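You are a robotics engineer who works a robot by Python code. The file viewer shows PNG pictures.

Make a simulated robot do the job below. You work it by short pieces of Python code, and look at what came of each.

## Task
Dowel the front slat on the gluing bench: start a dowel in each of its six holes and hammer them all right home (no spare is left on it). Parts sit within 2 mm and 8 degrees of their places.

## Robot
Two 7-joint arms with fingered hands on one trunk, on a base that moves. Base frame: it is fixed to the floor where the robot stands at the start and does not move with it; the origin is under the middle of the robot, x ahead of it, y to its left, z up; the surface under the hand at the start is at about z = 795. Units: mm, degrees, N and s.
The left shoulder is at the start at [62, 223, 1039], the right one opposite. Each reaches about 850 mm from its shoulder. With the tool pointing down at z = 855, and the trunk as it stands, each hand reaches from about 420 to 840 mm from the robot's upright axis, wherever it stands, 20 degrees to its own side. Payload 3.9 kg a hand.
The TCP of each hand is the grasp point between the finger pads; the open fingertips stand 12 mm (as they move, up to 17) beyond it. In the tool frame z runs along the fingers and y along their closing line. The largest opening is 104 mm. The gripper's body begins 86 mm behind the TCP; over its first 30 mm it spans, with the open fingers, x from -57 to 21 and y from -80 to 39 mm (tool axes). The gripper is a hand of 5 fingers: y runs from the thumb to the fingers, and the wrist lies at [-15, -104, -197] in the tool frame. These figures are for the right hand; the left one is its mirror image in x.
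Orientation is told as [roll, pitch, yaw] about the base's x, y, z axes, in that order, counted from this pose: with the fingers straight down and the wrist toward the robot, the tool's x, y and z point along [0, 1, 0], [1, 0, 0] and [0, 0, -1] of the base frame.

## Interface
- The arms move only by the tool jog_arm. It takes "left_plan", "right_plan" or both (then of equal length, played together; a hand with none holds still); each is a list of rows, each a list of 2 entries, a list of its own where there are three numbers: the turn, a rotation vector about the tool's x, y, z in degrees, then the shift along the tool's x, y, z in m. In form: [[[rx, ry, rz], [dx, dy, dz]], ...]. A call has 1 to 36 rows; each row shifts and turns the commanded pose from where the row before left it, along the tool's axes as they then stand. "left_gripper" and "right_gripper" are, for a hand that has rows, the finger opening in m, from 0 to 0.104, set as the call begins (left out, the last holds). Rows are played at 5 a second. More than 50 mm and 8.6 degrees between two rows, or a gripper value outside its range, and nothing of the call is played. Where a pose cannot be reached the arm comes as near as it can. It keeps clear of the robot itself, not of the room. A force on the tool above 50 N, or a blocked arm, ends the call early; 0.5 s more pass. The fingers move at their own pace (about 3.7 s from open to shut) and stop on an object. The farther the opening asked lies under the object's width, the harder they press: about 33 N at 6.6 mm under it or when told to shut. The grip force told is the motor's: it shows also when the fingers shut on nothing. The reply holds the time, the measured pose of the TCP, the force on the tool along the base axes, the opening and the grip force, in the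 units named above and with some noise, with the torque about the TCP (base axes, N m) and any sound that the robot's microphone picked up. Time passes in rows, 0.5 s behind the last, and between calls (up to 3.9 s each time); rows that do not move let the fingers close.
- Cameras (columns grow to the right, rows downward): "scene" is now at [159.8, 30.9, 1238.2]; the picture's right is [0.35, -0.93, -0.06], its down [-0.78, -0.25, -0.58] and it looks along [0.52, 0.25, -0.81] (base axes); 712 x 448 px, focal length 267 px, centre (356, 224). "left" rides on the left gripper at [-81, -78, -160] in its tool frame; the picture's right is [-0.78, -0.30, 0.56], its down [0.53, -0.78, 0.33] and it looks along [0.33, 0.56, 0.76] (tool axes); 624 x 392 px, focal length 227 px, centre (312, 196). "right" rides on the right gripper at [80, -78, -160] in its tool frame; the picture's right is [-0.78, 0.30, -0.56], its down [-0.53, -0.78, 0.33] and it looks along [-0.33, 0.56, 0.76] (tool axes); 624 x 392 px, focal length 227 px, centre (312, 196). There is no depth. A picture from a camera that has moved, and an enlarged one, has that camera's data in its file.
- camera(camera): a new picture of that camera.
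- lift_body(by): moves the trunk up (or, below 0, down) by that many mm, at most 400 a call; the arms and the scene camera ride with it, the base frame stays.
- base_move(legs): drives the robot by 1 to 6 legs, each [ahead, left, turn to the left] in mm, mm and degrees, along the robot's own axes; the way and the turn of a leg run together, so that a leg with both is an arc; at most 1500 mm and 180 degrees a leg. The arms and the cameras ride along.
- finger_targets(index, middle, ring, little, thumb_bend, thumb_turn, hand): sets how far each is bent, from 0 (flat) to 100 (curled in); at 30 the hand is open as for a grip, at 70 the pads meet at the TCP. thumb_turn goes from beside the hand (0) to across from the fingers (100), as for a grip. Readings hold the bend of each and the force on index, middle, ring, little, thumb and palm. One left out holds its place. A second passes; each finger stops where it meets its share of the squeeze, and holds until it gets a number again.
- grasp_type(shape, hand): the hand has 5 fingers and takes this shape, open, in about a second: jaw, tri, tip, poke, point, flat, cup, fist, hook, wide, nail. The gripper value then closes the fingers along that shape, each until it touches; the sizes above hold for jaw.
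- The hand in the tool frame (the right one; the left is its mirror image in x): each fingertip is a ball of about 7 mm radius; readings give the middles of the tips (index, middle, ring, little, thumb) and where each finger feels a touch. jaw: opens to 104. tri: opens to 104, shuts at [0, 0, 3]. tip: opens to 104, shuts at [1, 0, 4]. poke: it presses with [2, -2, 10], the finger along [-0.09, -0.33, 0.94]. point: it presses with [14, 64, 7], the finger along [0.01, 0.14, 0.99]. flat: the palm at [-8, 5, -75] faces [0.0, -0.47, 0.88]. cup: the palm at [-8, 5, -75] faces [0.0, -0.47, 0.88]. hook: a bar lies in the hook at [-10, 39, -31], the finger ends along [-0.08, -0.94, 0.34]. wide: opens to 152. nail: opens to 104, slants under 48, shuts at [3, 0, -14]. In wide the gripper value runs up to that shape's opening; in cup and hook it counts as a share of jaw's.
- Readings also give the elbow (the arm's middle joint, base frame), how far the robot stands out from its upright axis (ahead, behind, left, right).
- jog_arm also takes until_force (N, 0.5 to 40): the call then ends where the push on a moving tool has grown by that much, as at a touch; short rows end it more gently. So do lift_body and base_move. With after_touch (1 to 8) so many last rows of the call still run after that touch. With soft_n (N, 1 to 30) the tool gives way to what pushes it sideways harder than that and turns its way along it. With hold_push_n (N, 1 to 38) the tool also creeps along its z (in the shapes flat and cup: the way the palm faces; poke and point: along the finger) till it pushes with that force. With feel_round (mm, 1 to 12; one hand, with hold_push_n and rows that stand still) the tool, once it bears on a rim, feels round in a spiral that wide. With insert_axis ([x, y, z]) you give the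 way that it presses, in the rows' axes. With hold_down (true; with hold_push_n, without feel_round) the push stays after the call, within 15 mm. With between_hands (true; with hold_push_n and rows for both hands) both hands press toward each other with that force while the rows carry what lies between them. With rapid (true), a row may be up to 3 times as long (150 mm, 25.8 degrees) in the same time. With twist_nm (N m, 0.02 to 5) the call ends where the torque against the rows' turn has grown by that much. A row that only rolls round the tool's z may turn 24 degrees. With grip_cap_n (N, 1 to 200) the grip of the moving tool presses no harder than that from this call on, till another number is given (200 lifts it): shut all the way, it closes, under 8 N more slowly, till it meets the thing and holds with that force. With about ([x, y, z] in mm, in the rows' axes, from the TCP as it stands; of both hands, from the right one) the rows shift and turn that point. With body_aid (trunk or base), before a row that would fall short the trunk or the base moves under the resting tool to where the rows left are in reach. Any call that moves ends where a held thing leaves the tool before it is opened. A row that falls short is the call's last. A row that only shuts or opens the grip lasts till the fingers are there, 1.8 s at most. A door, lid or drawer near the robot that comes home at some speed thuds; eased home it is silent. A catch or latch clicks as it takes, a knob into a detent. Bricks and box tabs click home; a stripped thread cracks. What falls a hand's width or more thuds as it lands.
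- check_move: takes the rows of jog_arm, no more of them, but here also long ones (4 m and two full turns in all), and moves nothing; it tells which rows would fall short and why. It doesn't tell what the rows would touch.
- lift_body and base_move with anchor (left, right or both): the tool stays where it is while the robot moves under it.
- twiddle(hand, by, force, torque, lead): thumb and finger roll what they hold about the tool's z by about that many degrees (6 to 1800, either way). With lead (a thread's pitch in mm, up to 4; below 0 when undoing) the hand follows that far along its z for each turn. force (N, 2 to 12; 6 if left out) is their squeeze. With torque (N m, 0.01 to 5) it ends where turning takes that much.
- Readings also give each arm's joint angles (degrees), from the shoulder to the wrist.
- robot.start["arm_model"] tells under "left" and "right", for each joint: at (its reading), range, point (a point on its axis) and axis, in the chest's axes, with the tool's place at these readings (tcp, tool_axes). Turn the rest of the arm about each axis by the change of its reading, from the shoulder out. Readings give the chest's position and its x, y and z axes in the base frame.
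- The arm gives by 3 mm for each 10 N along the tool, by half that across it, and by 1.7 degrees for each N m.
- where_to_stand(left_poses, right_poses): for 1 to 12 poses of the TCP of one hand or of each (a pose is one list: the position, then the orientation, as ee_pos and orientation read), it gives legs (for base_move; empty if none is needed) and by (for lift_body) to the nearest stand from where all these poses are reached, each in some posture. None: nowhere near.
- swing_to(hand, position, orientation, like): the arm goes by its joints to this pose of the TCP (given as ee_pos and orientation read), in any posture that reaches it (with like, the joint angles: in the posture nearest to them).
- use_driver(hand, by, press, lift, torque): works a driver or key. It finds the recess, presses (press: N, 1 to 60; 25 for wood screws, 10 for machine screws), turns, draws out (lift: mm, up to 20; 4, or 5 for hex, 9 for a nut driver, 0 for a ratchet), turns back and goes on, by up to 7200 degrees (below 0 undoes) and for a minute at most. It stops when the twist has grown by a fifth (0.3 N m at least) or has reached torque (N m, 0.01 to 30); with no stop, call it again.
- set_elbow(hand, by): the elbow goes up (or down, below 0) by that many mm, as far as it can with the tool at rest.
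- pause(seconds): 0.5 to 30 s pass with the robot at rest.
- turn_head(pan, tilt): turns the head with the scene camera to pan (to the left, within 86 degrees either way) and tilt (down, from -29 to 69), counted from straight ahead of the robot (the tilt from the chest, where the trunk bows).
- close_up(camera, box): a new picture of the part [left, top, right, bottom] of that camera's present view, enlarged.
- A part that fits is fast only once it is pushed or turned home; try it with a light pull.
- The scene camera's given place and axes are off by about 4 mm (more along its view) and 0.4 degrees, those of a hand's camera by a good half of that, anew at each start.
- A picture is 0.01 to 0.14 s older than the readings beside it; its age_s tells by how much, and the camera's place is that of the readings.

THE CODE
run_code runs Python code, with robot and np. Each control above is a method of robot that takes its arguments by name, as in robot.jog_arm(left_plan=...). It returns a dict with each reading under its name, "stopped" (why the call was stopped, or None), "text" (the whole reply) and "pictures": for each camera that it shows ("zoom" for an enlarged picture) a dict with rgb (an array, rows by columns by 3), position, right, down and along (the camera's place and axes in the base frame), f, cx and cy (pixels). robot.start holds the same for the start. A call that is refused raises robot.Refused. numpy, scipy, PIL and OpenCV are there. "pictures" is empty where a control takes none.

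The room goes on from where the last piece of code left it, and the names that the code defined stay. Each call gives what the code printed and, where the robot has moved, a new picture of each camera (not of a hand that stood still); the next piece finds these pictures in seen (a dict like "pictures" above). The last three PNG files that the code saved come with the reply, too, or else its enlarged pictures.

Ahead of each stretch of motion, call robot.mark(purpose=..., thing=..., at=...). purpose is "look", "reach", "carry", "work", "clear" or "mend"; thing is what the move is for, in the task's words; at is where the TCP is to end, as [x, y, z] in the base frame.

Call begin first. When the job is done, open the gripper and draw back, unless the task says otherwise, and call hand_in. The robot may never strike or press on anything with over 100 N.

Request:
begin()

```text
The code runs in /workdir/runs/start0.
time_s: 0.0
left_ee_pos: [480.7, 362.8, 1041.2]
left_orientation: [-0.1, 0.1, 0.0]
left_ft_force: [0.3, -0.5, 0.1]
left_moment: [0.01, -0.05, -0.01]
left_gripper_width: 103.7
left_finger_force: 0.1
left_shape: jaw
left_bend: [30.0, 30.0, 30.0, 30.0, 30.0, 97.0]
left_finger forces: [0.0, 0.0, 0.0, 0.0, 0.0, 0.0]
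left_fingertips: [[-5.7, 58.2, 3.3], [10.7, 59.5, 3.3], [27.6, 59.8, -0.7], [43.1, 57.2, -18.7], [-0.1, -58.6, 3.0]]
left_joint angles: [79.5, 55.8, -17.7, 108.5, 66.5, -115.3, 28.0]
left_elbow: [244.6, 491.1, 990.7]
right_ee_pos: [569.0, -86.5, 1067.3]
right_orientation: [-0.1, 0.1, -0.1]
right_ft_force: [0.7, -0.8, -0.4]
right_moment: [0.0, -0.01, 0.01]
right_gripper_width: 103.6
right_finger_force: 0.1
right_shape: jaw
right_bend: [30.0, 30.0, 30.0, 30.0, 30.0, 97.0]
right_finger forces: [0.1, 0.0, 0.0, 0.1, 0.0, 0.0]
right_fingertips: [[5.9, 57.7, 3.1], [-10.9, 58.8, 3.7], [-27.9, 59.8, 0.2], [-43.2, 56.8, -19.8], [0.0, -59.0, 1.5]]
right_joint angles: [112.4, 24.6, -64.5, 89.9, -113.4, 103.2, -122.6]
right_elbow: [356.5, -344.4, 1111.2]
trunk travel left (down, up): [-165.0, 226.0]
robot x, y, heading: [-0.7, 0.4, 0.3]
stands out: [645.0, 427.0, 571.0, 418.0]
chest position: [25.0, 1.3, 1046.5]
chest axes: [[0.9829, -0.0002, -0.184], [0.0, 1.0, -0.0012], [0.184, 0.0012, 0.9829]]
head pan, tilt: [20.9, 44.6]
at 0 s; pictures: scene, right, left
```

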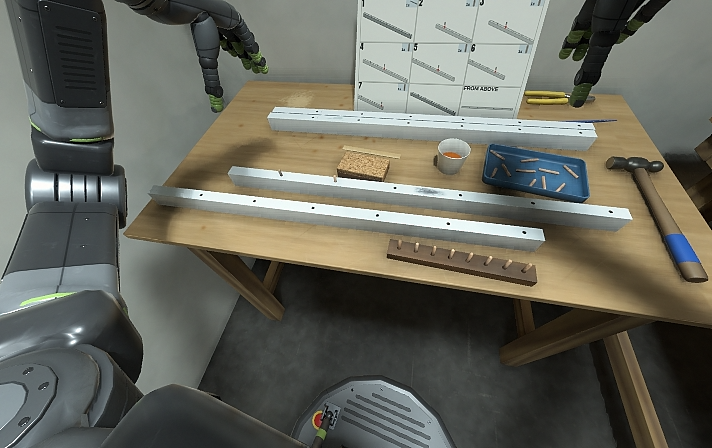

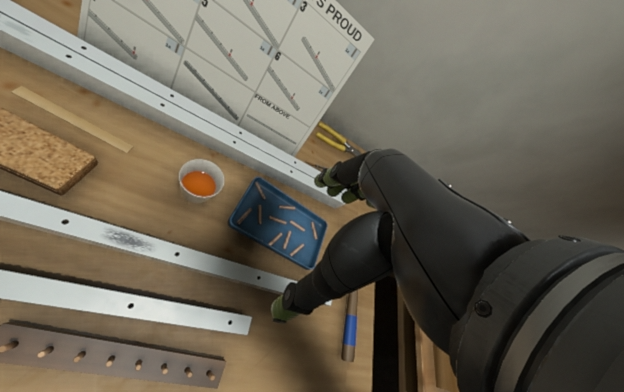

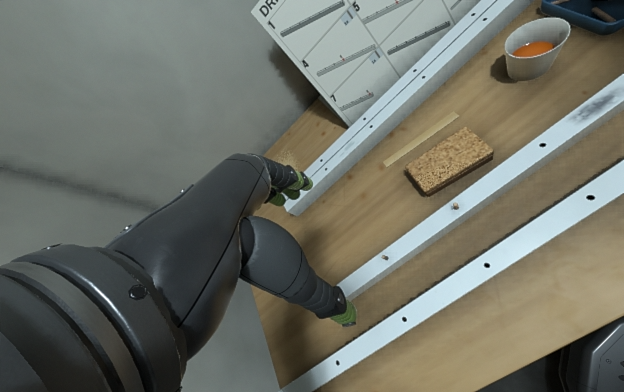

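```python
from PIL import Image
import json
print(robot.start.keys())
for k,v in robot.start['pictures'].items():
    print(k,{a:(b if a!='rgb' else b.shape) for a,b in v.items()})
print(robot.start['arm_model'])
def cu(cam,box,name):
    r=robot.close_up(camera=cam,box=box)
    p=r['pictures']['zoom']
    Image.fromarray(p['rgb']).save(name)
    return p
p1=cu('scene',[345,0,555,130],'a.png')
p2=cu('scene',[370,200,570,310],'b.png')
p3=cu('scene',[570,130,712,300],'c.png')
print({a:(b if a!='rgb' else b.shape) for a,b in p1.items()})
```

```text
dict_keys(['stopped', 'text', 'time_s', 'left_ee_pos', 'left_orientation', 'left_ft_force', 'left_moment', 'left_gripper_width', 'left_finger_force', 'left_shape', 'left_bend', 'left_finger forces', 'left_fingertips', 'left_joint angles', 'left_elbow', 'right_ee_pos', 'right_orientation', 'right_ft_force', 'right_moment', 'right_gripper_width', 'right_finger_force', 'right_shape', 'right_bend', 'right_finger forces', 'right_fingertips', 'right_joint angles', 'right_elbow', 'trunk travel left (down, up)', 'robot x, y, heading', 'stands out', 'chest position', 'chest axes', 'head pan, tilt', 'pictures', 'arm_model'])
scene {'position': array([ 159.8,   30.9, 1238.2]), 'right': array([ 0.3501, -0.9345, -0.0644]), 'down': array([-0.776 , -0.2508, -0.5786]), 'along': array([ 0.5246,  0.2526, -0.813 ]), 'f': 267.2, 'cx': 356.0, 'cy': 224.0, 'age_s': 0.113, 'rgb': (448, 712, 3)}
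right {'position': array([ 491.6,   -6.8, 1226.2]), 'right': array([ 0.2968, -0.7744,  0.5587]), 'down': array([-0.777 , -0.5359, -0.3302]), 'along': array([ 0.5552, -0.3361, -0.7609]), 'f': 227.4, 'cx': 312.0, 'cy': 196.0, 'age_s': 0.106, 'rgb': (392, 624, 3)}
left {'position': array([ 403.4,  282.8, 1201.1]), 'right': array([-0.298 , -0.7765, -0.5552]), 'down': array([-0.7768,  0.5354, -0.3318]), 'along': array([ 0.5549,  0.3324, -0.7626]), 'f': 227.4, 'cx': 312.0, 'cy': 196.0, 'age_s': 0.132, 'rgb': (392, 624, 3)}
{'left': {'at': [79.53, 55.83, -17.71, 108.47, 66.55, -115.29, 27.96], 'range': [[-66.0, 170.0], [-23.0, 147.0], [-147.0, 147.0], [2.0, 144.0], [-164.0, 164.0], [-115.0, 115.0], [-172.0, 172.0]], 'point': [[37.5, 152.3, 0.5], [37.5, 221.8, 0.6], [91.8, 303.1, -9.2], [226.8, 489.5, -14.3], [261.4, 463.0, 74.4], [307.1, 375.6, 254.8], [347.8, 375.6, 217.8]], 'axis': [[0.0002, -1.0, -0.0012], [0.1795, -0.0011, 0.9838], [-0.5524, -0.8276, 0.0998], [0.7209, -0.5344, -0.4413], [-0.2221, 0.4251, -0.8775], [-0.3154, -0.8829, -0.3479], [-0.7393, -0.0012, 0.6734]], 'slides': [False, False, False, False, False, False, False], 'tcp': [446.3, 360.9, 80.3], 'tool_axes': [[-0.0004, 1.0, 0.0014], [0.9827, 0.0002, 0.1852], [0.1852, 0.0014, -0.9827]]}, 'right': {'at': [112.37, 24.61, -64.48, 89.87, -113.44, 103.24, -122.64], 'range': [[-66.0, 170.0], [-23.0, 147.0], [-147.0, 147.0], [2.0, 144.0], [-164.0, 164.0], [-115.0, 115.0], [-172.0, 172.0]], 'point': [[37.6, -154.8, 0.1], [37.6, -224.3, 0.0], [120.2, -265.2, 34.2], [316.4, -344.4, 124.7], [351.0, -273.5, 184.2], [388.9, -105.1, 296.0], [429.5, -105.0, 259.0]], 'axis': [[0.0002, -1.0, -0.0012], [0.3827, 0.0012, -0.9239], [0.8401, -0.4166, 0.3474], [-0.511, -0.3926, 0.7647], [0.184, 0.819, 0.5435], [-0.5671, 0.5401, -0.6218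], [0.7393, 0.001, -0.6734]], 'slides': [False, False, False, False, False, False, False], 'tcp': [528.0, -89.8, 121.5], 'tool_axes': [[-0.0002, 1.0, 0.0013], [0.9827, 0.0, 0.1852], [0.1852, 0.0013, -0.9827]]}}
{'position': array([ 159.8,   30.9, 1238.2]), 'right': array([ 0.3501, -0.9345, -0.0644]), 'down': array([-0.776 , -0.2508, -0.5786]), 'along': array([ 0.5246,  0.2526, -0.813 ]), 'f': 905.8, 'cx': 37.3, 'cy': 759.5, 'age_s': 0.113, 'rgb': (448, 712, 3)}
at 0 s; pictures: a.png, b.png, c.png
```

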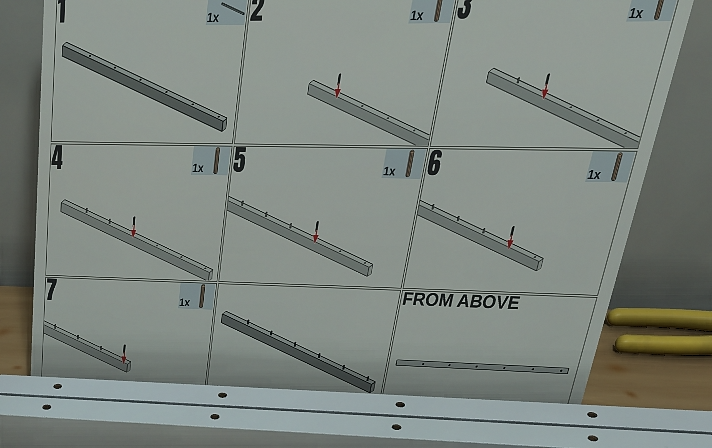

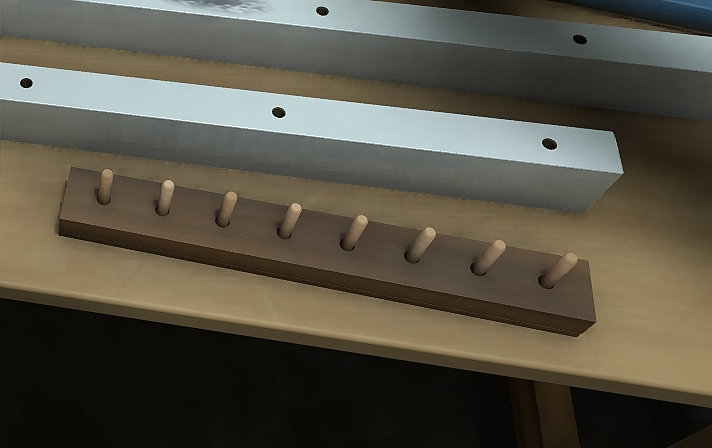

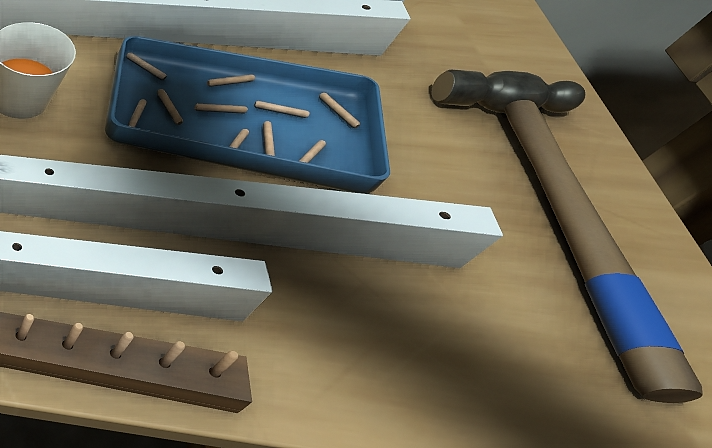

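```python
p1=cu('right',[240,0,400,100],'a.png')
p2=cu('left',[240,0,400,100],'b.png')
p3=cu('scene',[140,140,360,260],'c.png')
```

```text
at 0 s; pictures: a.png, b.png, c.png
```

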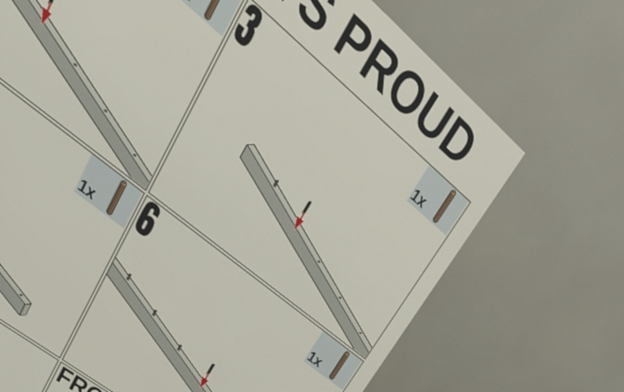

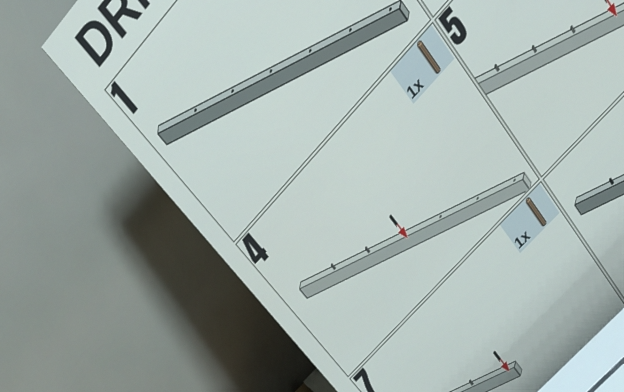

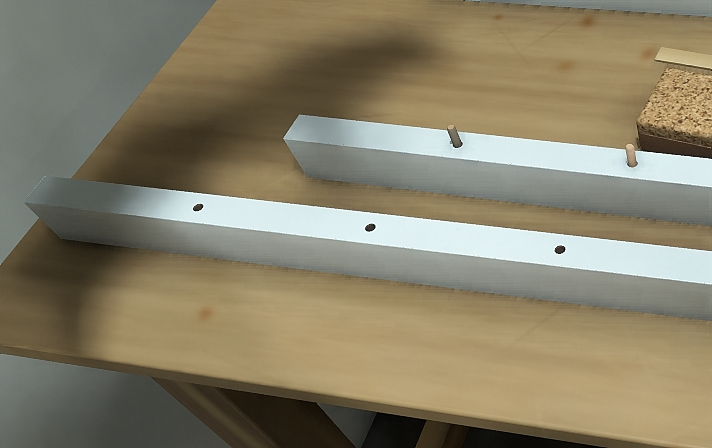

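```python
def ray(p,u,v):
    d=p['along']+p['right']*(u-p['cx'])/p['f']+p['down']*(v-p['cy'])/p['f']
    return np.array(p['position'],float), d/np.linalg.norm(d)
def onz(p,u,v,z):
    o,d=ray(p,u,v); return o+d*(z-o[2])/d[2]
def proj(p,X):
    X=np.asarray(X,float)-p['position']
    z=X@p['along']
    return np.stack([p['cx']+p['f']*(X@p['right'])/z,p['cy']+p['f']*(X@p['down'])/z],-1)
def tri(*rs):
    A=np.zeros((3,3));b=np.zeros(3)
    for o,d in rs:
        M=np.eye(3)-np.outer(d,d);A+=M;b+=M@o
    X=np.linalg.solve(A,b)
    return X,[np.linalg.norm(np.cross(X-o,d)).round(1) for o,d in rs]
np.set_printoptions(precision=2,suppress=True,linewidth=160)
R1=cu('right',[0,262,208,392],'a.png')
R2=cu('right',[110,262,318,392],'b.png')
R3=cu('right',[260,262,468,392],'c.png')
```

```text
at 0 s; pictures: a.png, b.png, c.png
```

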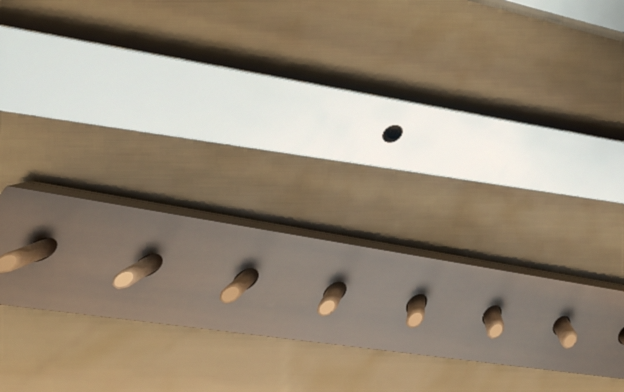

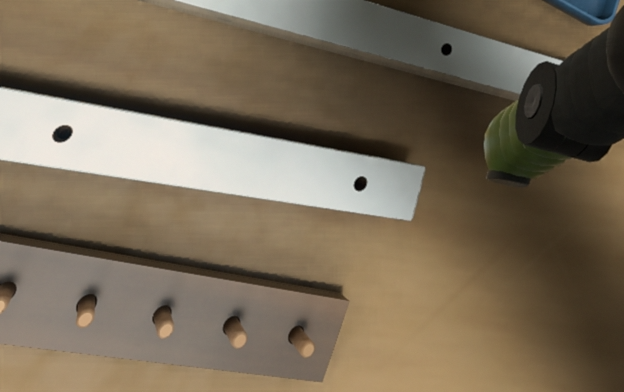

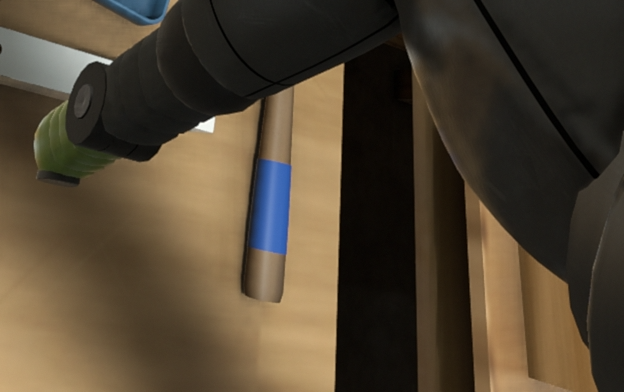

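```python
import cv2
from scipy import ndimage
def zoom_at(cam,u,v,k=6):
    W,H=(712,448) if cam=='scene' else (624,392)
    w,h=W/k,H/k
    l=min(max(u-w/2,0),W-w);t=min(max(v-h/2,0),H-h)
    r=robot.close_up(camera=cam,box=[int(round(l)),int(round(t)),int(round(l+w)),int(round(t+h))])
    return r['pictures']['zoom']
def darkblob(p,u,v,rad=40):
    g=p['rgb'].astype(float).mean(2)
    u0,v0=int(round(u)),int(round(v))
    l,t=max(u0-rad,0),max(v0-rad,0)
    s=g[t:v0+rad,l:u0+rad]
    s=ndimage.gaussian_filter(s,0.8)
    hi=np.percentile(s,80);lo=s.min()
    m=s<(lo+0.45*(hi-lo))
    lab,n=ndimage.label(m)
    best=None
    for i in range(1,n+1):
        ys,xs=np.nonzero(ndimage.binary_fill_holes(lab==i))
        if len(xs)<15: continue
        c=np.array([xs.mean()+l+.5,ys.mean()+t+.5])
        d=np.hypot(*(c-[u,v]))
        if best is None or d<best[0]: best=(d,c,len(xs))
    return best[1],best[2]
S0=robot.start['pictures']
sc=[(201,204),(254,210),(313,217),(377,214),(448,223),(524,232)]
sc=[(201,195),(254,201),(313,207),(377,214),(448,223),(524,232)]
obs={i:[] for i in range(6)}
def ob(cam,u,v):
    p=zoom_at(cam,u,v)
    o,d=ray(S0[cam],u,v)
    uv=proj(p,o+d*400)
    c,n=darkblob(p,*uv)
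    return ray(p,*c),c,n,uv
for i,(u,v) in enumerate(sc):
    r,c,n,uv=ob('scene',u,v);obs[i].append(r);print('s',i,c,n,uv)
for i,(u,v) in zip([0,1,2,3],[(338,362),(404,319),(487,265),(590,197)]):
    r,c,n,uv=ob('left',u,v);obs[i].append(r);print('l',i,c,n,uv)
for i,(u,v) in zip([4,5],[(131,306),(230,323)]):
    r,c,n,uv=ob('right',u,v);obs[i].append(r);print('r',i,c,n,uv)
for i in range(6): print(i,tri(*obs[i]))
```

```text
s 0 [357.51 223.97] 193 [356.09 224.04]
s 1 [358.72 225.04] 209 [356.05 224.02]
s 2 [356.44 230.27] 232 [356.01 223.99]
s 3 [358.51 233.01] 269 [355.95 223.9 ]
s 4 [357.96 228.58] 302 [355.93 223.88]
s 5 [358.24 227.61] 357 [355.89 223.85]
l 0 [310.4  218.05] 567 [311.88 212.17]
l 1 [314.78 198.26] 724 [311.94 196.14]
l 2 [312.26 198.74] 977 [311.98 196.02]
l 3 [426.26 200.05] 1428 [422.15 195.92]
r 4 [310.99 195.83] 1023 [312.15 195.92]
r 5 [312.98 193.67] 598 [311.95 195.83]
0 (array([388.31, 498.4 , 835.22]), [np.float64(2.9), np.float64(2.9)])
1 (array([408.98, 377.5 , 833.64]), [np.float64(2.5), np.float64(2.5)])
2 (array([429.89, 252.48, 832.98]), [np.float64(1.9), np.float64(1.9)])
3 (array([450.97, 125.45, 833.45]), [np.float64(1.1), np.float64(1.1)])
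4 (array([474.95,  -1.89, 831.36]), [np.float64(1.4), np.float64(1.4)])
5 (array([ 497.04, -130.14,  829.76]), [np.float64(0.2), np.float64(0.2)])
at 0 s; pictures: 020_zoom.png, 021_zoom.png, 022_zoom.png
```

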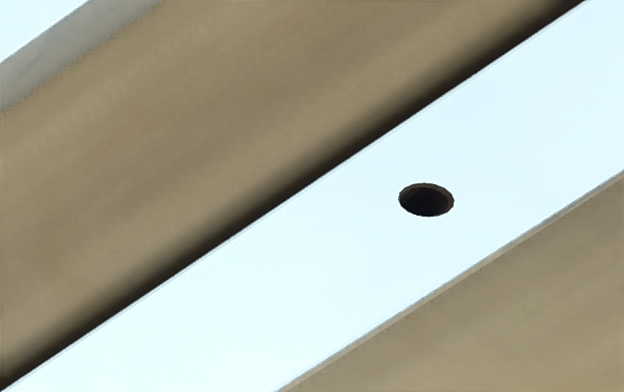

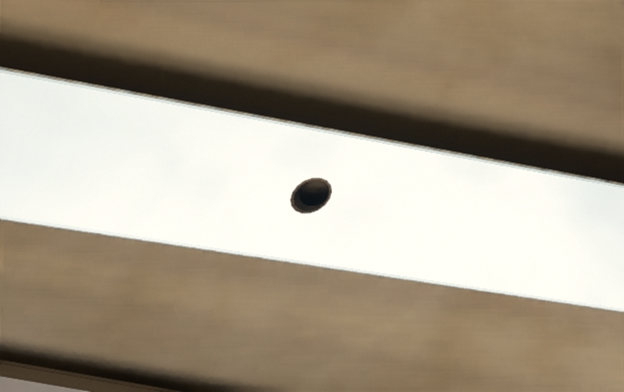

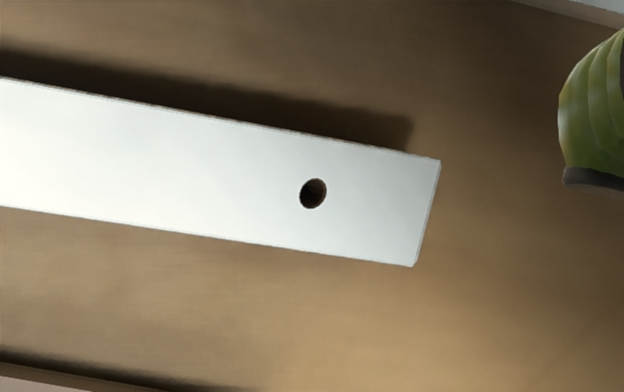

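```python
Za=zoom_at('scene',425,252);Zb=zoom_at('scene',495,265)
Zc=zoom_at('right',50,352);Zd=zoom_at('right',120,362);Ze=zoom_at('right',185,362)
def stack(ps,name,cols=2):
    ims=[p['rgb'] if isinstance(p,dict) else p for p in ps]
    H=max(i.shape[0] for i in ims);W=max(i.shape[1] for i in ims)
    rows=(len(ims)+cols-1)//cols
    out=np.zeros((H*rows,W*cols,3),np.uint8)
    for k,i in enumerate(ims):
        out[(k//cols)*H:(k//cols)*H+i.shape[0],(k%cols)*W:(k%cols)*W+i.shape[1]]=i
    Image.fromarray(out).save(name)
stack([Za,Zb],'a.png',1)
stack([Zc,Zd],'b.png',1)
stack([Ze],'c.png',1)
```

```text
at 0 s; pictures: a.png, b.png, c.png
```

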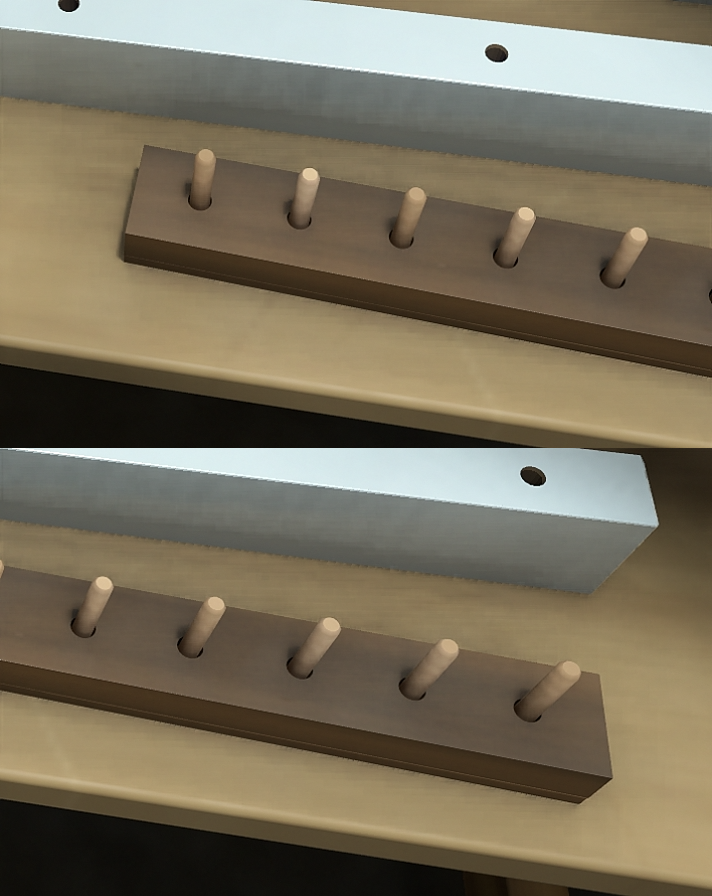

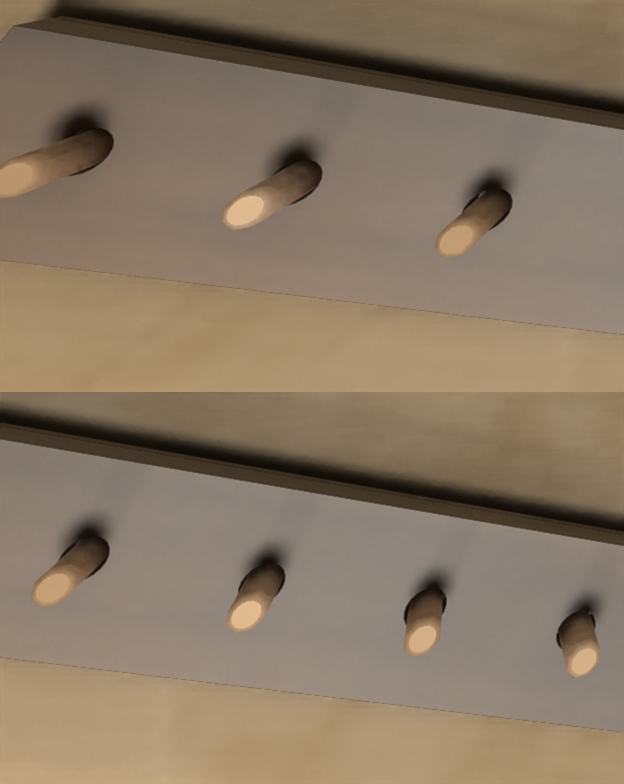

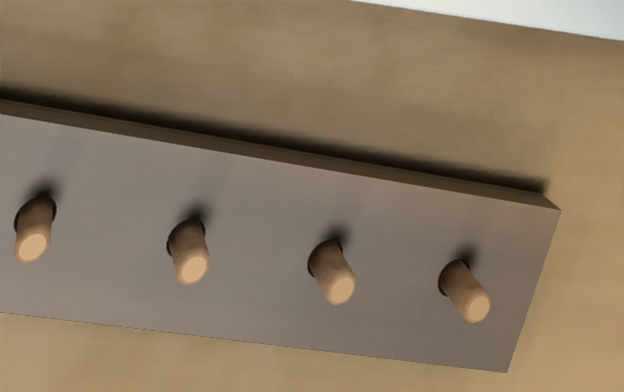

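```python
tops_s=[(Za,206,155),(Za,310,174),(Za,416,193),(Za,526,213),(Za,637,234),(Zb,331,624-448),(Zb,449,646-448),(Zb,569,668-448)]
tops_r=[(Zc,15,177),(Zc,245,211),(Zc,455,239),(Zd,246,615-392),(Zd,422,639-392),(Ze,192,269),(Ze,340,289),(Ze,476,308)]
DT=[]
for a,b in zip(tops_s,tops_r):
    X,e=tri(ray(*a),ray(*b));DT.append(X);print(X,e)
DT=np.array(DT)
print('rack corners')
print(tri(ray(Zb,599,674-448),ray(Ze,561,209)));print(tri(ray(Zb,612,777-448),ray(Ze,507,372)));print(tri(ray(Za,144,145),ray(Zc,13,26)))
print(onz(Zb,580,802-448,795))
H1=zoom_at('scene',635,170);H2=zoom_at('scene',675,250)
H3=zoom_at('right',350,335)
stack([H1,H2],'a.png',1);stack([H3],'b.png',1)
D1=zoom_at('left',455,205);D2=zoom_at('scene',310,175)
stack([D1,D2],'c.png',1)
```

```text
[408.9   71.09 838.17] [np.float64(1.7), np.float64(1.7)]
[411.83  41.39 838.18] [np.float64(1.6), np.float64(1.6)]
[415.11  11.8  837.79] [np.float64(1.3), np.float64(1.3)]
[418.25 -18.24 837.55] [np.float64(1.0), np.float64(1.0)]
[421.44 -48.01 836.82] [np.float64(0.7), np.float64(0.7)]
[424.69 -77.88 836.88] [np.float64(0.6), np.float64(0.6)]
[ 427.94 -107.83  836.32] [np.float64(0.4), np.float64(0.4)]
[ 431.15 -137.59  836.03] [np.float64(0.0), np.float64(0.0)]
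rack corners
(array([ 449.67, -156.43,  809.5 ]), [np.float64(0.0), np.float64(0.0)])
(array([ 417.68, -159.45,  810.47]), [np.float64(0.3), np.float64(0.3)])
(array([422.51,  92.75, 812.52]), [np.float64(1.9), np.float64(1.9)])
[ 416.41 -157.91  795.  ]
at 0 s; pictures: a.png, b.png, c.png
```

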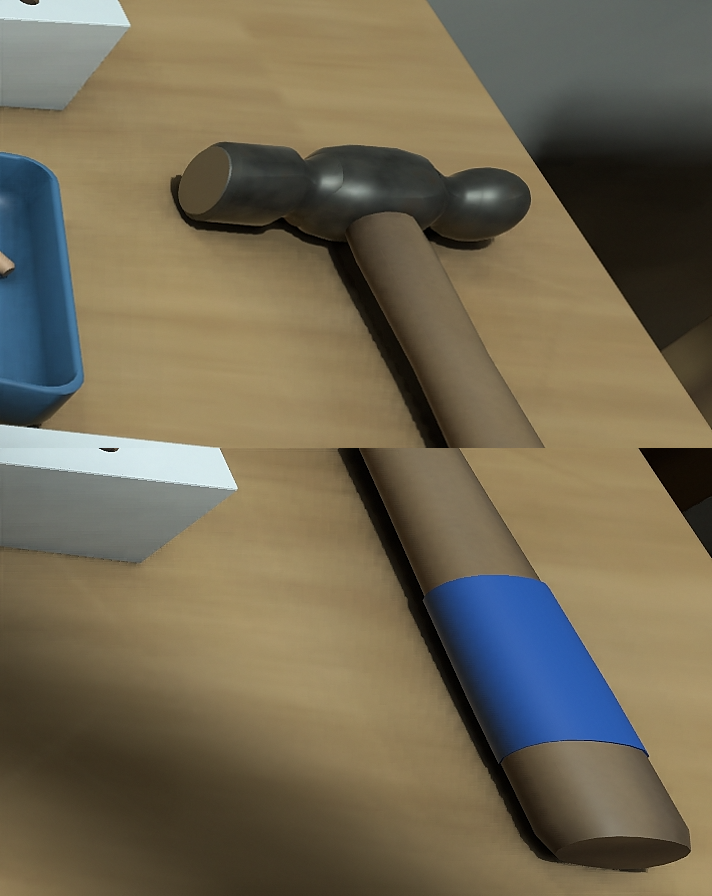

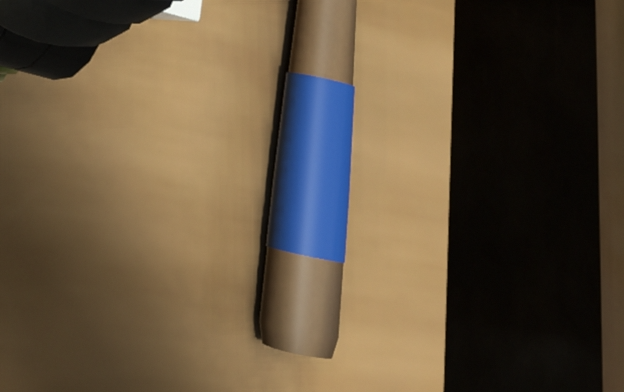

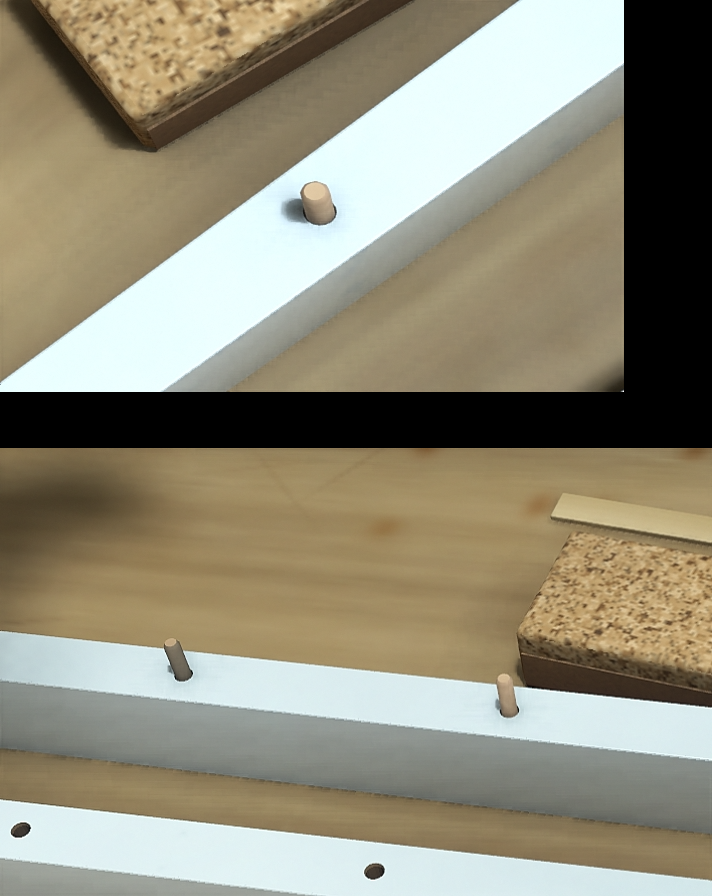

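```python
robot.mark(purpose='look',thing='instruction sheet and dowel rack',at=[569,-86,1067])
r=robot.turn_head(pan=3,tilt=34)
print(r['text'])
p=robot.camera(camera='scene')['pictures']['scene']; S1=p
Image.fromarray(p['rgb']).save('a.png')
cu('scene',[250,0,490,150],'b.png');
```

```text
time_s: 1.2
left_ee_pos: [480.4, 363.2, 1041.4]
left_orientation: [-0.1, 0.1, 0.0]
left_ft_force: [0.4, 0.0, 0.8]
left_moment: [0.01, -0.02, -0.03]
left_gripper_width: 103.7
left_finger_force: 0.2
left_shape: jaw
left_bend: [30.0, 30.0, 30.0, 30.0, 30.0, 97.0]
left_finger forces: [0.0, 0.0, 0.1, 0.0, 0.0, 0.1]
left_fingertips: [[-5.7, 58.2, 3.3], [10.7, 59.5, 3.3], [27.6, 59.8, -0.7], [43.1, 57.2, -18.7], [-0.1, -58.6, 3.0]]
left_joint angles: [79.5, 55.9, -17.7, 108.4, 66.6, -115.3, 27.9]
left_elbow: [244.6, 491.1, 990.7]
right_ee_pos: [568.8, -86.4, 1067.0]
right_orientation: [-0.1, 0.1, -0.1]
right_ft_force: [-0.3, -0.3, 0.0]
right_moment: [0.02, -0.02, 0.02]
right_gripper_width: 103.6
right_finger_force: 0.0
right_shape: jaw
right_bend: [30.0, 30.0, 30.0, 30.0, 30.0, 97.0]
right_finger forces: [0.0, 0.0, 0.0, 0.0, 0.1, 0.1]
right_fingertips: [[5.9, 57.7, 3.1], [-10.9, 58.8, 3.7], [-27.9, 59.8, 0.2], [-43.2, 56.8, -19.8], [0.0, -59.0, 1.5]]
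right_joint angles: [112.4, 24.6, -64.5, 89.9, -113.4, 103.3, -122.6]
right_elbow: [356.5, -344.4, 1111.2]
trunk travel left (down, up): [-165.0, 226.0]
robot x, y, heading: [-0.7, 0.4, 0.3]
stands out: [645.0, 427.0, 571.0, 418.0]
chest position: [25.0, 1.2, 1046.5]
chest axes: [[0.9829, -0.0002, -0.184], [0.0, 1.0, -0.0012], [0.184, 0.0012, 0.9829]]
head pan, tilt: [2.9, 33.9]
at 1 s; pictures: scene, a.png, b.png
```

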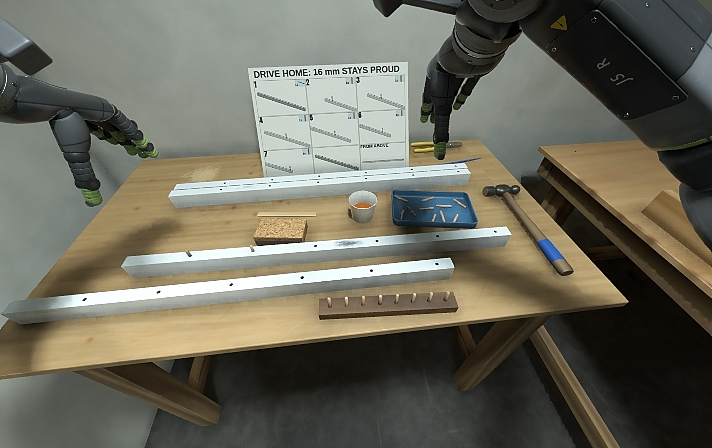

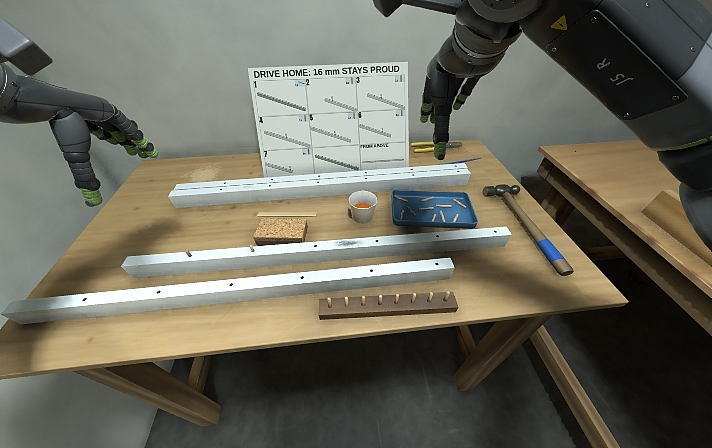

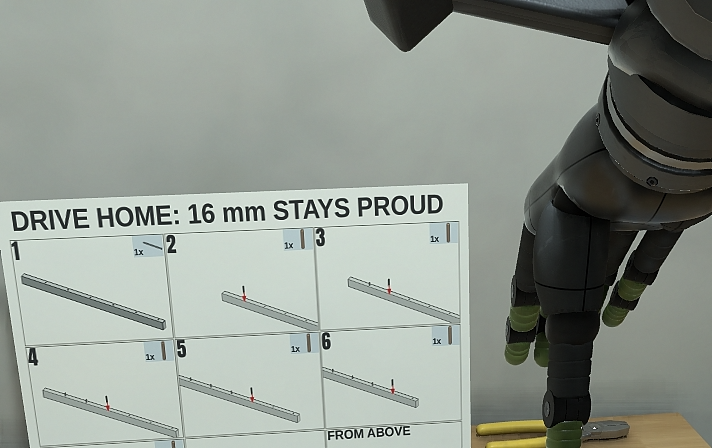

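```python
from scipy.spatial.transform import Rotation as Rot, Slerp
R0=np.array([[0,1,0],[1,0,0],[0,0,-1]],float).T
def o2R(o): return Rot.from_euler('xyz',o,degrees=True).as_matrix()@R0
def R2o(R): return Rot.from_matrix(R@R0.T).as_euler('xyz',degrees=True)
last=r
def pose(h,rr=None):
    rr=rr or last
    return np.array(rr[h+'_ee_pos'],float),o2R(rr[h+'_orientation'])
def rows_from(poses):
    out=[]
    for (p0,Ra),(p1,Rb) in zip(poses[:-1],poses[1:]):
        out.append([list(map(float,Rot.from_matrix(Ra.T@Rb).as_rotvec(degrees=True))),list(map(float,Ra.T@(p1-p0)/1000))])
    return out
HO=np.array([tri(*obs[i])[0] for i in range(6)])
L=[[*DT[i][:2],832,0,0,0] for i in range(3)]+[[*HO[i][:2],862,0,0,0] for i in range(3)]
Rr=[[*DT[i][:2],832,0,0,6] for i in (7,6,5)]+[[*HO[i][:2],862,0,0,6] for i in (3,4,5)]
L=[[float(x) for x in a] for a in L];Rr=[[float(x) for x in a] for a in Rr]
print(robot.where_to_stand(left_poses=L,right_poses=Rr)['text'])
ps=[pose('left')]
for i in range(3):
    for q in ([*DT[i][:2],890],[*DT[i][:2],832],[*DT[i][:2],890],[*HO[i][:2],890],[*HO[i][:2],860],[*HO[i][:2],900]):
        ps.append((np.array(q),o2R([0,0,0])))
print(robot.check_move(left_plan=rows_from(ps))['text'])
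ps=[pose('right')]
for i,j in zip((7,6,5),(3,4,5)):
    for q in ([*DT[i][:2],890],[*DT[i][:2],832],[*DT[i][:2],890],[*HO[j][:2],890],[*HO[j][:2],860],[*HO[j][:2],900]):
        ps.append((np.array(q),o2R([0,0,6])))
print(robot.check_move(right_plan=rows_from(ps)))
T1=zoom_at('right',278,222);T2=zoom_at('scene',435,210)
stack([T1,T2],'a.png',1)
H4=zoom_at('scene',505,200);H5=zoom_at('scene',550,250)
stack([H4,H5],'b.png',1)
```

```text
legs: []
by: 0.0
every row is in reach
left fingertips at the last pose, as now bent (base frame): [[488.0, 246.0, 897.0], [489.0, 263.0, 896.0], [490.0, 280.0, 900.0], [487.0, 295.0, 919.0], [371.0, 252.0, 898.0]]
{'stopped': None, 'text': 'every row is in reach\nright fingertips at the last pose, as now bent (base frame): [[553.0, -120.0, 898.0], [556.0, -137.0, 897.0], [558.0, -154.0, 901.0], [558.0, -169.0, 920.0], [438.0, -138.0, 898.0]]', 'every row is in reach': '', 'right fingertips at the last pose, as now bent (base frame)': [[553.0, -120.0, 898.0], [556.0, -137.0, 897.0], [558.0, -154.0, 901.0], [558.0, -169.0, 920.0], [438.0, -138.0, 898.0]], 'pictures': {}}
at 1 s; pictures: scene, a.png, b.png
```

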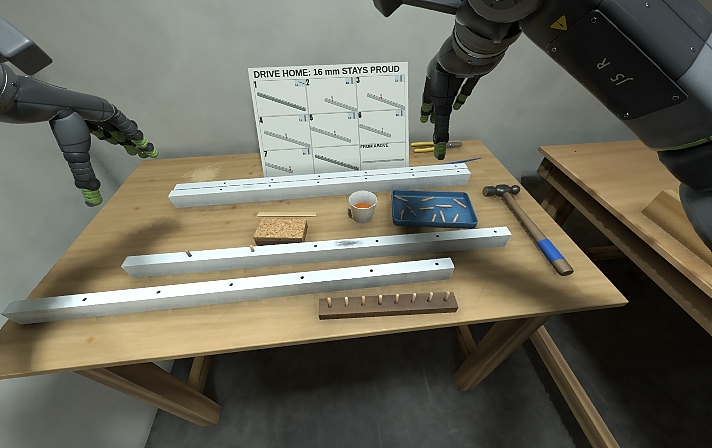

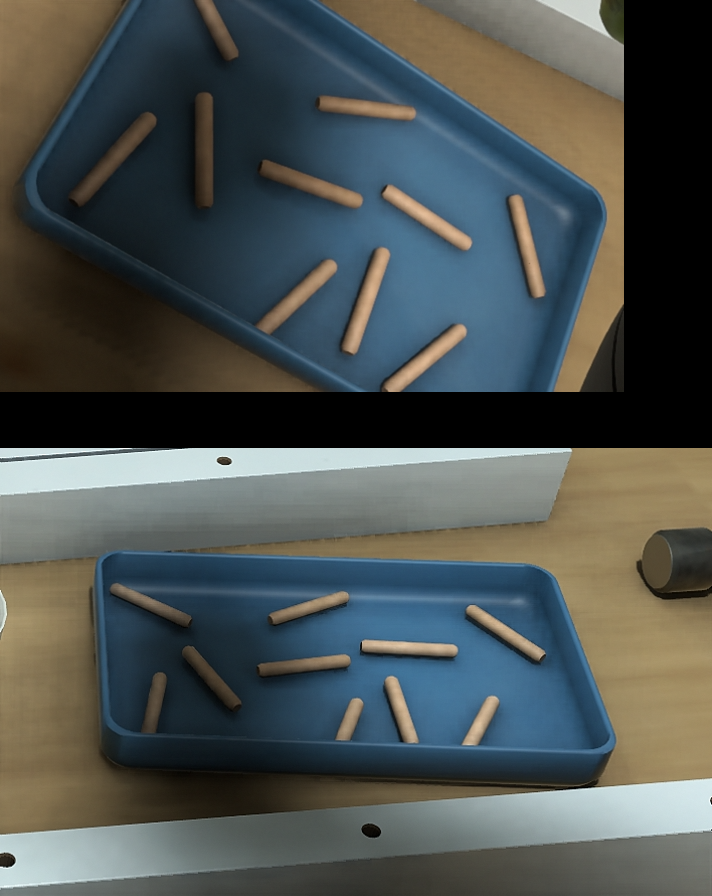

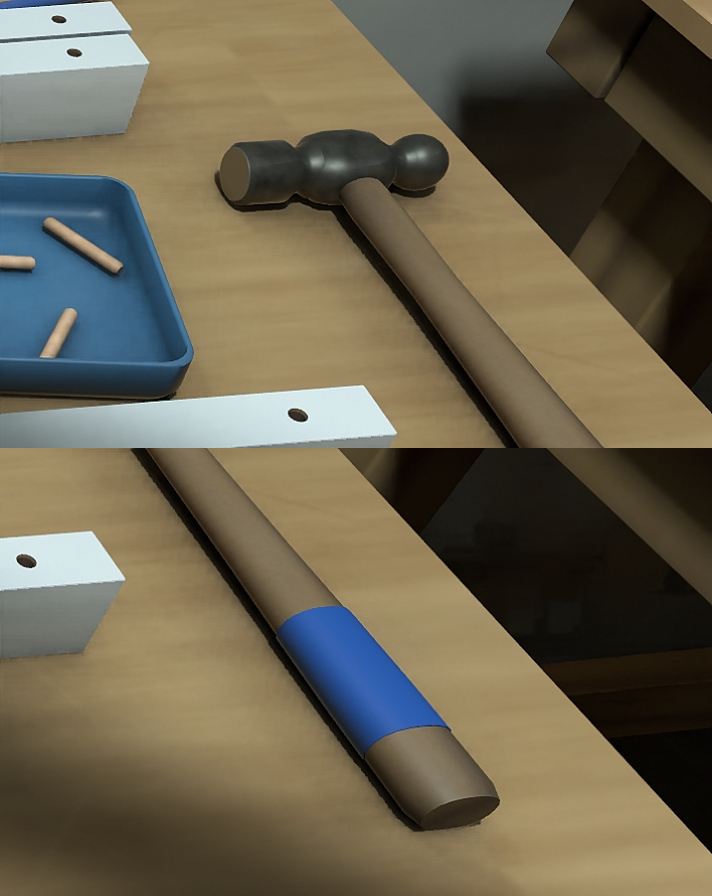

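```python
from scipy.optimize import least_squares
OBS=[]
def camR(p): return np.stack([p['right'],p['down'],p['along']],1)
def add(cam,p,u,v,pid,view,sig=1.0):
    OBS.append(dict(cam=cam,pos=np.array(p['position'],float),R=camR(p),n=np.array([(u-p['cx'])/p['f'],(v-p['cy'])/p['f']]),id=pid,view=cam+str(view),sig=sig/p['f']))
for i in range(6):
    for cam,(o,d) in zip(['scene','left' if i<4 else 'right'],obs[i]):
        p=S0[cam];u,v=proj(p,o+d*400);add(cam,p,u,v,'h%d'%i,0,0.2)
for i,(a,b) in enumerate(zip(tops_s,tops_r)):
    add('scene',*a,'d%d'%i,0,1.5);add('right',*b,'d%d'%i,0,1.5)
CAL={c:np.zeros(6) for c in ('scene','left','right')}
def cor(cam,p):
    q=dict(p);R=camR(p);c=CAL[cam]
    q['position']=np.array(p['position'],float)+R@c[:3]
    R2=R@Rot.from_rotvec(c[3:],degrees=True).as_matrix()
    q['right'],q['down'],q['along']=R2.T
    return q
def cur(cam): return robot.camera(camera=cam)['pictures'][cam]
def zoomX(cam,X,k=6,base=None):
    base=base or cur(cam)
    u,v=proj(cor(cam,base),X)
    H,W=base['rgb'].shape[:2]
    if not(3<u<W-3 and 3<v<H-3) or (np.array(X)-base['position'])@base['along']<0: return None
    return zoom_at(cam,u,v,k)
def crop(p,c,s=60,mark=True,z=1):
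    im=np.pad(p['rgb'],((s,s),(s,s),(0,0)))
    u,v=int(c[0]),int(c[1]);im=im[v:v+2*s,u:u+2*s].copy()
    if z!=1: im=cv2.resize(im,None,fx=z,fy=z,interpolation=cv2.INTER_CUBIC)
    if mark: cv2.drawMarker(im,(int((s+c[0]-u)*z),int((s+c[1]-v)*z)),(255,0,0),cv2.MARKER_CROSS,8,1)
    return im
PT={'h%d'%i:HO[i] for i in range(6)}
PT.update({'d%d'%i:DT[i] for i in range(8)})
for k,(u,v) in enumerate([(396,187),(462,196),(532,205),(611,214)]): PT['g%d'%k]=onz(S0['scene'],u,v,832)
pend=[];ims=[]
for cam,ids in (('scene',['h0','h1','h2','h3','h4','h5','g0','g1','g2','g3']),('left',['g0']),('right',['g0','g1','g2'])):
    b=cur(cam)
    for k in ids:
        p=zoomX(cam,PT[k],base=b)
        if p is None: continue
        uv=proj(p,PT[k]);c,n=darkblob(p,*uv,rad=45)
        print(cam,k,uv,c,n);pend.append((cam,p,c[0],c[1],k,1));ims.append(crop(p,c))
stack(ims,'a.png',7)
for a,b in [((T1,318,102),(T1,416,114)),((T1,204,93),(T1,204,207)),((T1,386,189),(T1,471,246))]:
    print(np.linalg.norm(onz(*a,801)-onz(*b,801)))
```

```text
scene h0 [356.81 224.52] [377.42 218.08] 354
scene h1 [355.37 223.06] [371.13 215.4 ] 332
scene h2 [355.54 224.46] [366.66 216.58] 314
scene h3 [355.49 225.57] [363.18 218.73] 298
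scene h4 [355.45 222.44] [364.43 218.88] 277
scene h5 [356.25 225.48] [361.5  221.26] 265
scene g0 [356.31 223.64] [356.23 227.1 ] 209
scene g1 [356.72 222.22] [352.97 215.55] 200
scene g2 [355.38 224.92] [362.18 210.56] 192
scene g3 [354.46 224.77] [355.4  209.66] 188
left g0 [312.19 196.89] [321.72 219.7 ] 899
right g0 [314.   196.01] [280.48 189.56] 671
right g1 [309.34 196.73] [295.57 174.5 ] 659
right g2 [313.64 197.99] [329.49 172.31] 406
41.58828739195455
40.68537756613771
40.75490782219368
at 1 s; pictures: a.png
```

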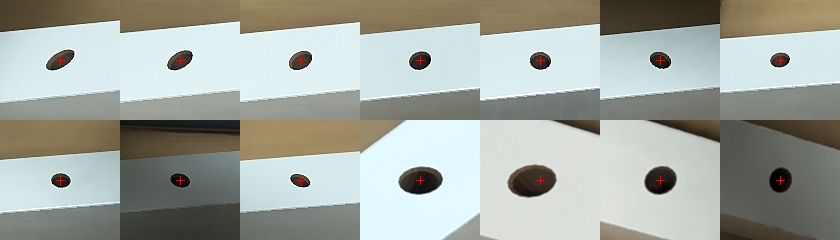

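```python
def hole(p,uv,rad=45):
    c,n=darkblob(p,*uv,rad=rad)
    c,n=darkblob(p,*c,rad=int(max(20,np.sqrt(n)*1.25)))
    c,n=darkblob(p,*c,rad=int(max(20,np.sqrt(n)*1.1)))
    return c,n
for cam,p,u,v,k,view in pend:
    c,n=hole(p,(u,v));add(cam,p,*c,k,view,1.0)
for k,(u,v) in enumerate([(396,187),(462,196),(532,205),(611,214)]): pass
PRI=[]
def solve(verbose=True):
    cams=['scene','left','right']
    ids=sorted({o['id'] for o in OBS});views=sorted({o['view'] for o in OBS})
    for k in ids:
        if k not in PT: raise Exception(k)
    x0=np.concatenate([CAL[c] for c in cams]+[PT[k] for k in ids]+[np.zeros(6*len(views))])
    ci=np.array([cams.index(o['cam']) for o in OBS]);pi=np.array([ids.index(o['id']) for o in OBS]);vi=np.array([views.index(o['view']) for o in OBS])
    P=np.array([o['pos'] for o in OBS]);RR=np.array([o['R'] for o in OBS]);N=np.array([o['n'] for o in OBS]);SG=np.array([o['sig'] for o in OBS])
    cs=np.array([[3,3,5,.4,.4,.4],[2,2,3,.25,.25,.25],[2,2,3,.25,.25,.25]])
    vs=np.array([.25,.25,.25,.05,.05,.05])
    def res(x):
        C=x[:18].reshape(3,6);X=x[18:18+3*len(ids)].reshape(-1,3);V=x[18+3*len(ids):].reshape(-1,6)
        E=C[ci]+V[vi]
        q=np.einsum('nji,nj->ni',RR,X[pi]-P)-E[:,:3]
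        q=Rot.from_rotvec(-E[:,3:],degrees=True).apply(q)
        r=[((q[:,:2]/q[:,2:]-N)/SG[:,None]).ravel(),(C/cs).ravel(),(V/vs).ravel()]
        D=dict(zip(ids,X))
        Hh=np.array([D['h%d'%i] for i in range(6)])
        r.append((np.diff(Hh,2,axis=0)/0.1).ravel());r.append(np.diff(Hh[:,2])/0.05)
        r.append(np.array([(D[k][2]-Hh[0,2])/0.3 for k in ids if k[0]=='g']))
        dz=np.array([D['d%d'%i][2] for i in range(8)]);r.append((dz-dz.mean())/0.15)
        for f in PRI: r.append(np.atleast_1d(f(D)))
        return np.concatenate(r)
    s=least_squares(res,x0,loss='soft_l1',f_scale=2.0)
    x=s.x
    cov=np.linalg.inv(s.jac.T@s.jac);sd=np.sqrt(np.diag(cov))
    for i,c in enumerate(cams):
        CAL[c]=x[6*i:6*i+6]
        if verbose: print(c,CAL[c],sd[6*i:6*i+6])
    for i,k in enumerate(ids):
        PT[k]=x[18+3*i:21+3*i]
        if verbose: print(k,PT[k],sd[18+3*i:21+3*i])
    rr=res(x)[:2*len(OBS)].reshape(-1,2)
    print('rms',np.sqrt((rr**2).mean()),'worst',[(OBS[i]['view'],OBS[i]['id'],rr[i].round(1)) for i in np.argsort(-np.abs(rr).max(1))[:3]])
    V=x[18+3*len(ids):].reshape(-1,6);print('view rms',np.sqrt(((V/vs)**2).mean()),'spacing',np.linalg.norm(PT['h5']-PT['h0'])/5)
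solve()
```

```text
scene [ 2.3  -1.48 -4.74 -0.32 -0.91 -0.  ] [1.78 1.93 1.83 0.2  0.15 0.13]
left [-1.36 -1.85 -2.36 -0.16 -1.03  0.59] [1.82 1.86 2.42 0.22 0.28 0.17]
right [-3.25  1.05  3.69 -0.03 -0.15  0.07] [1.92 1.71 2.52 0.21 0.21 0.18]
d0 [408.62  74.44 833.76] [2.06 1.57 3.94]
d1 [411.58  44.52 833.78] [2.07 1.6  3.94]
d2 [414.93  14.67 833.78] [2.09 1.65 3.94]
d3 [418.11 -15.58 833.78] [2.1  1.74 3.94]
d4 [421.36 -45.45 833.75] [2.13 1.85 3.94]
d5 [424.6  -75.32 833.77] [2.15 1.98 3.94]
d6 [ 427.85 -105.16  833.75] [2.18 2.13 3.94]
d7 [ 431.05 -134.76  833.75] [2.22 2.29 3.94]
g0 [531.98 119.02 828.17] [2.72 1.72 4.03]
g1 [551.6   -9.77 828.09] [2.86 1.82 4.04]
g2 [ 571.44 -140.08  828.03] [3.06 2.45 4.04]
g3 [ 590.27 -266.79  828.08] [3.34 3.26 4.03]
h0 [388.15 517.81 828.08] [2.36 3.7  4.02]
h1 [409.71 389.05 828.1 ] [2.25 2.82 4.02]
h2 [431.33 260.13 828.11] [2.21 2.08 4.02]
h3 [453.03 131.03 828.11] [2.26 1.64 4.02]
h4 [474.78   1.88 828.11] [2.38 1.73 4.02]
h5 [ 496.53 -127.21  828.11] [2.56 2.28 4.02]
rms 1.1245884142433478 worst [('scene1', 'h4', array([-4.3,  0.9])), ('scene0', 'h5', array([ 3.7, -0. ])), ('scene0', 'h0', array([-3.4, -0.1]))]
view rms 0.38374802838192784 spacing 130.81280366586293
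at 1 s; pictures: none, as the robot has not moved
```

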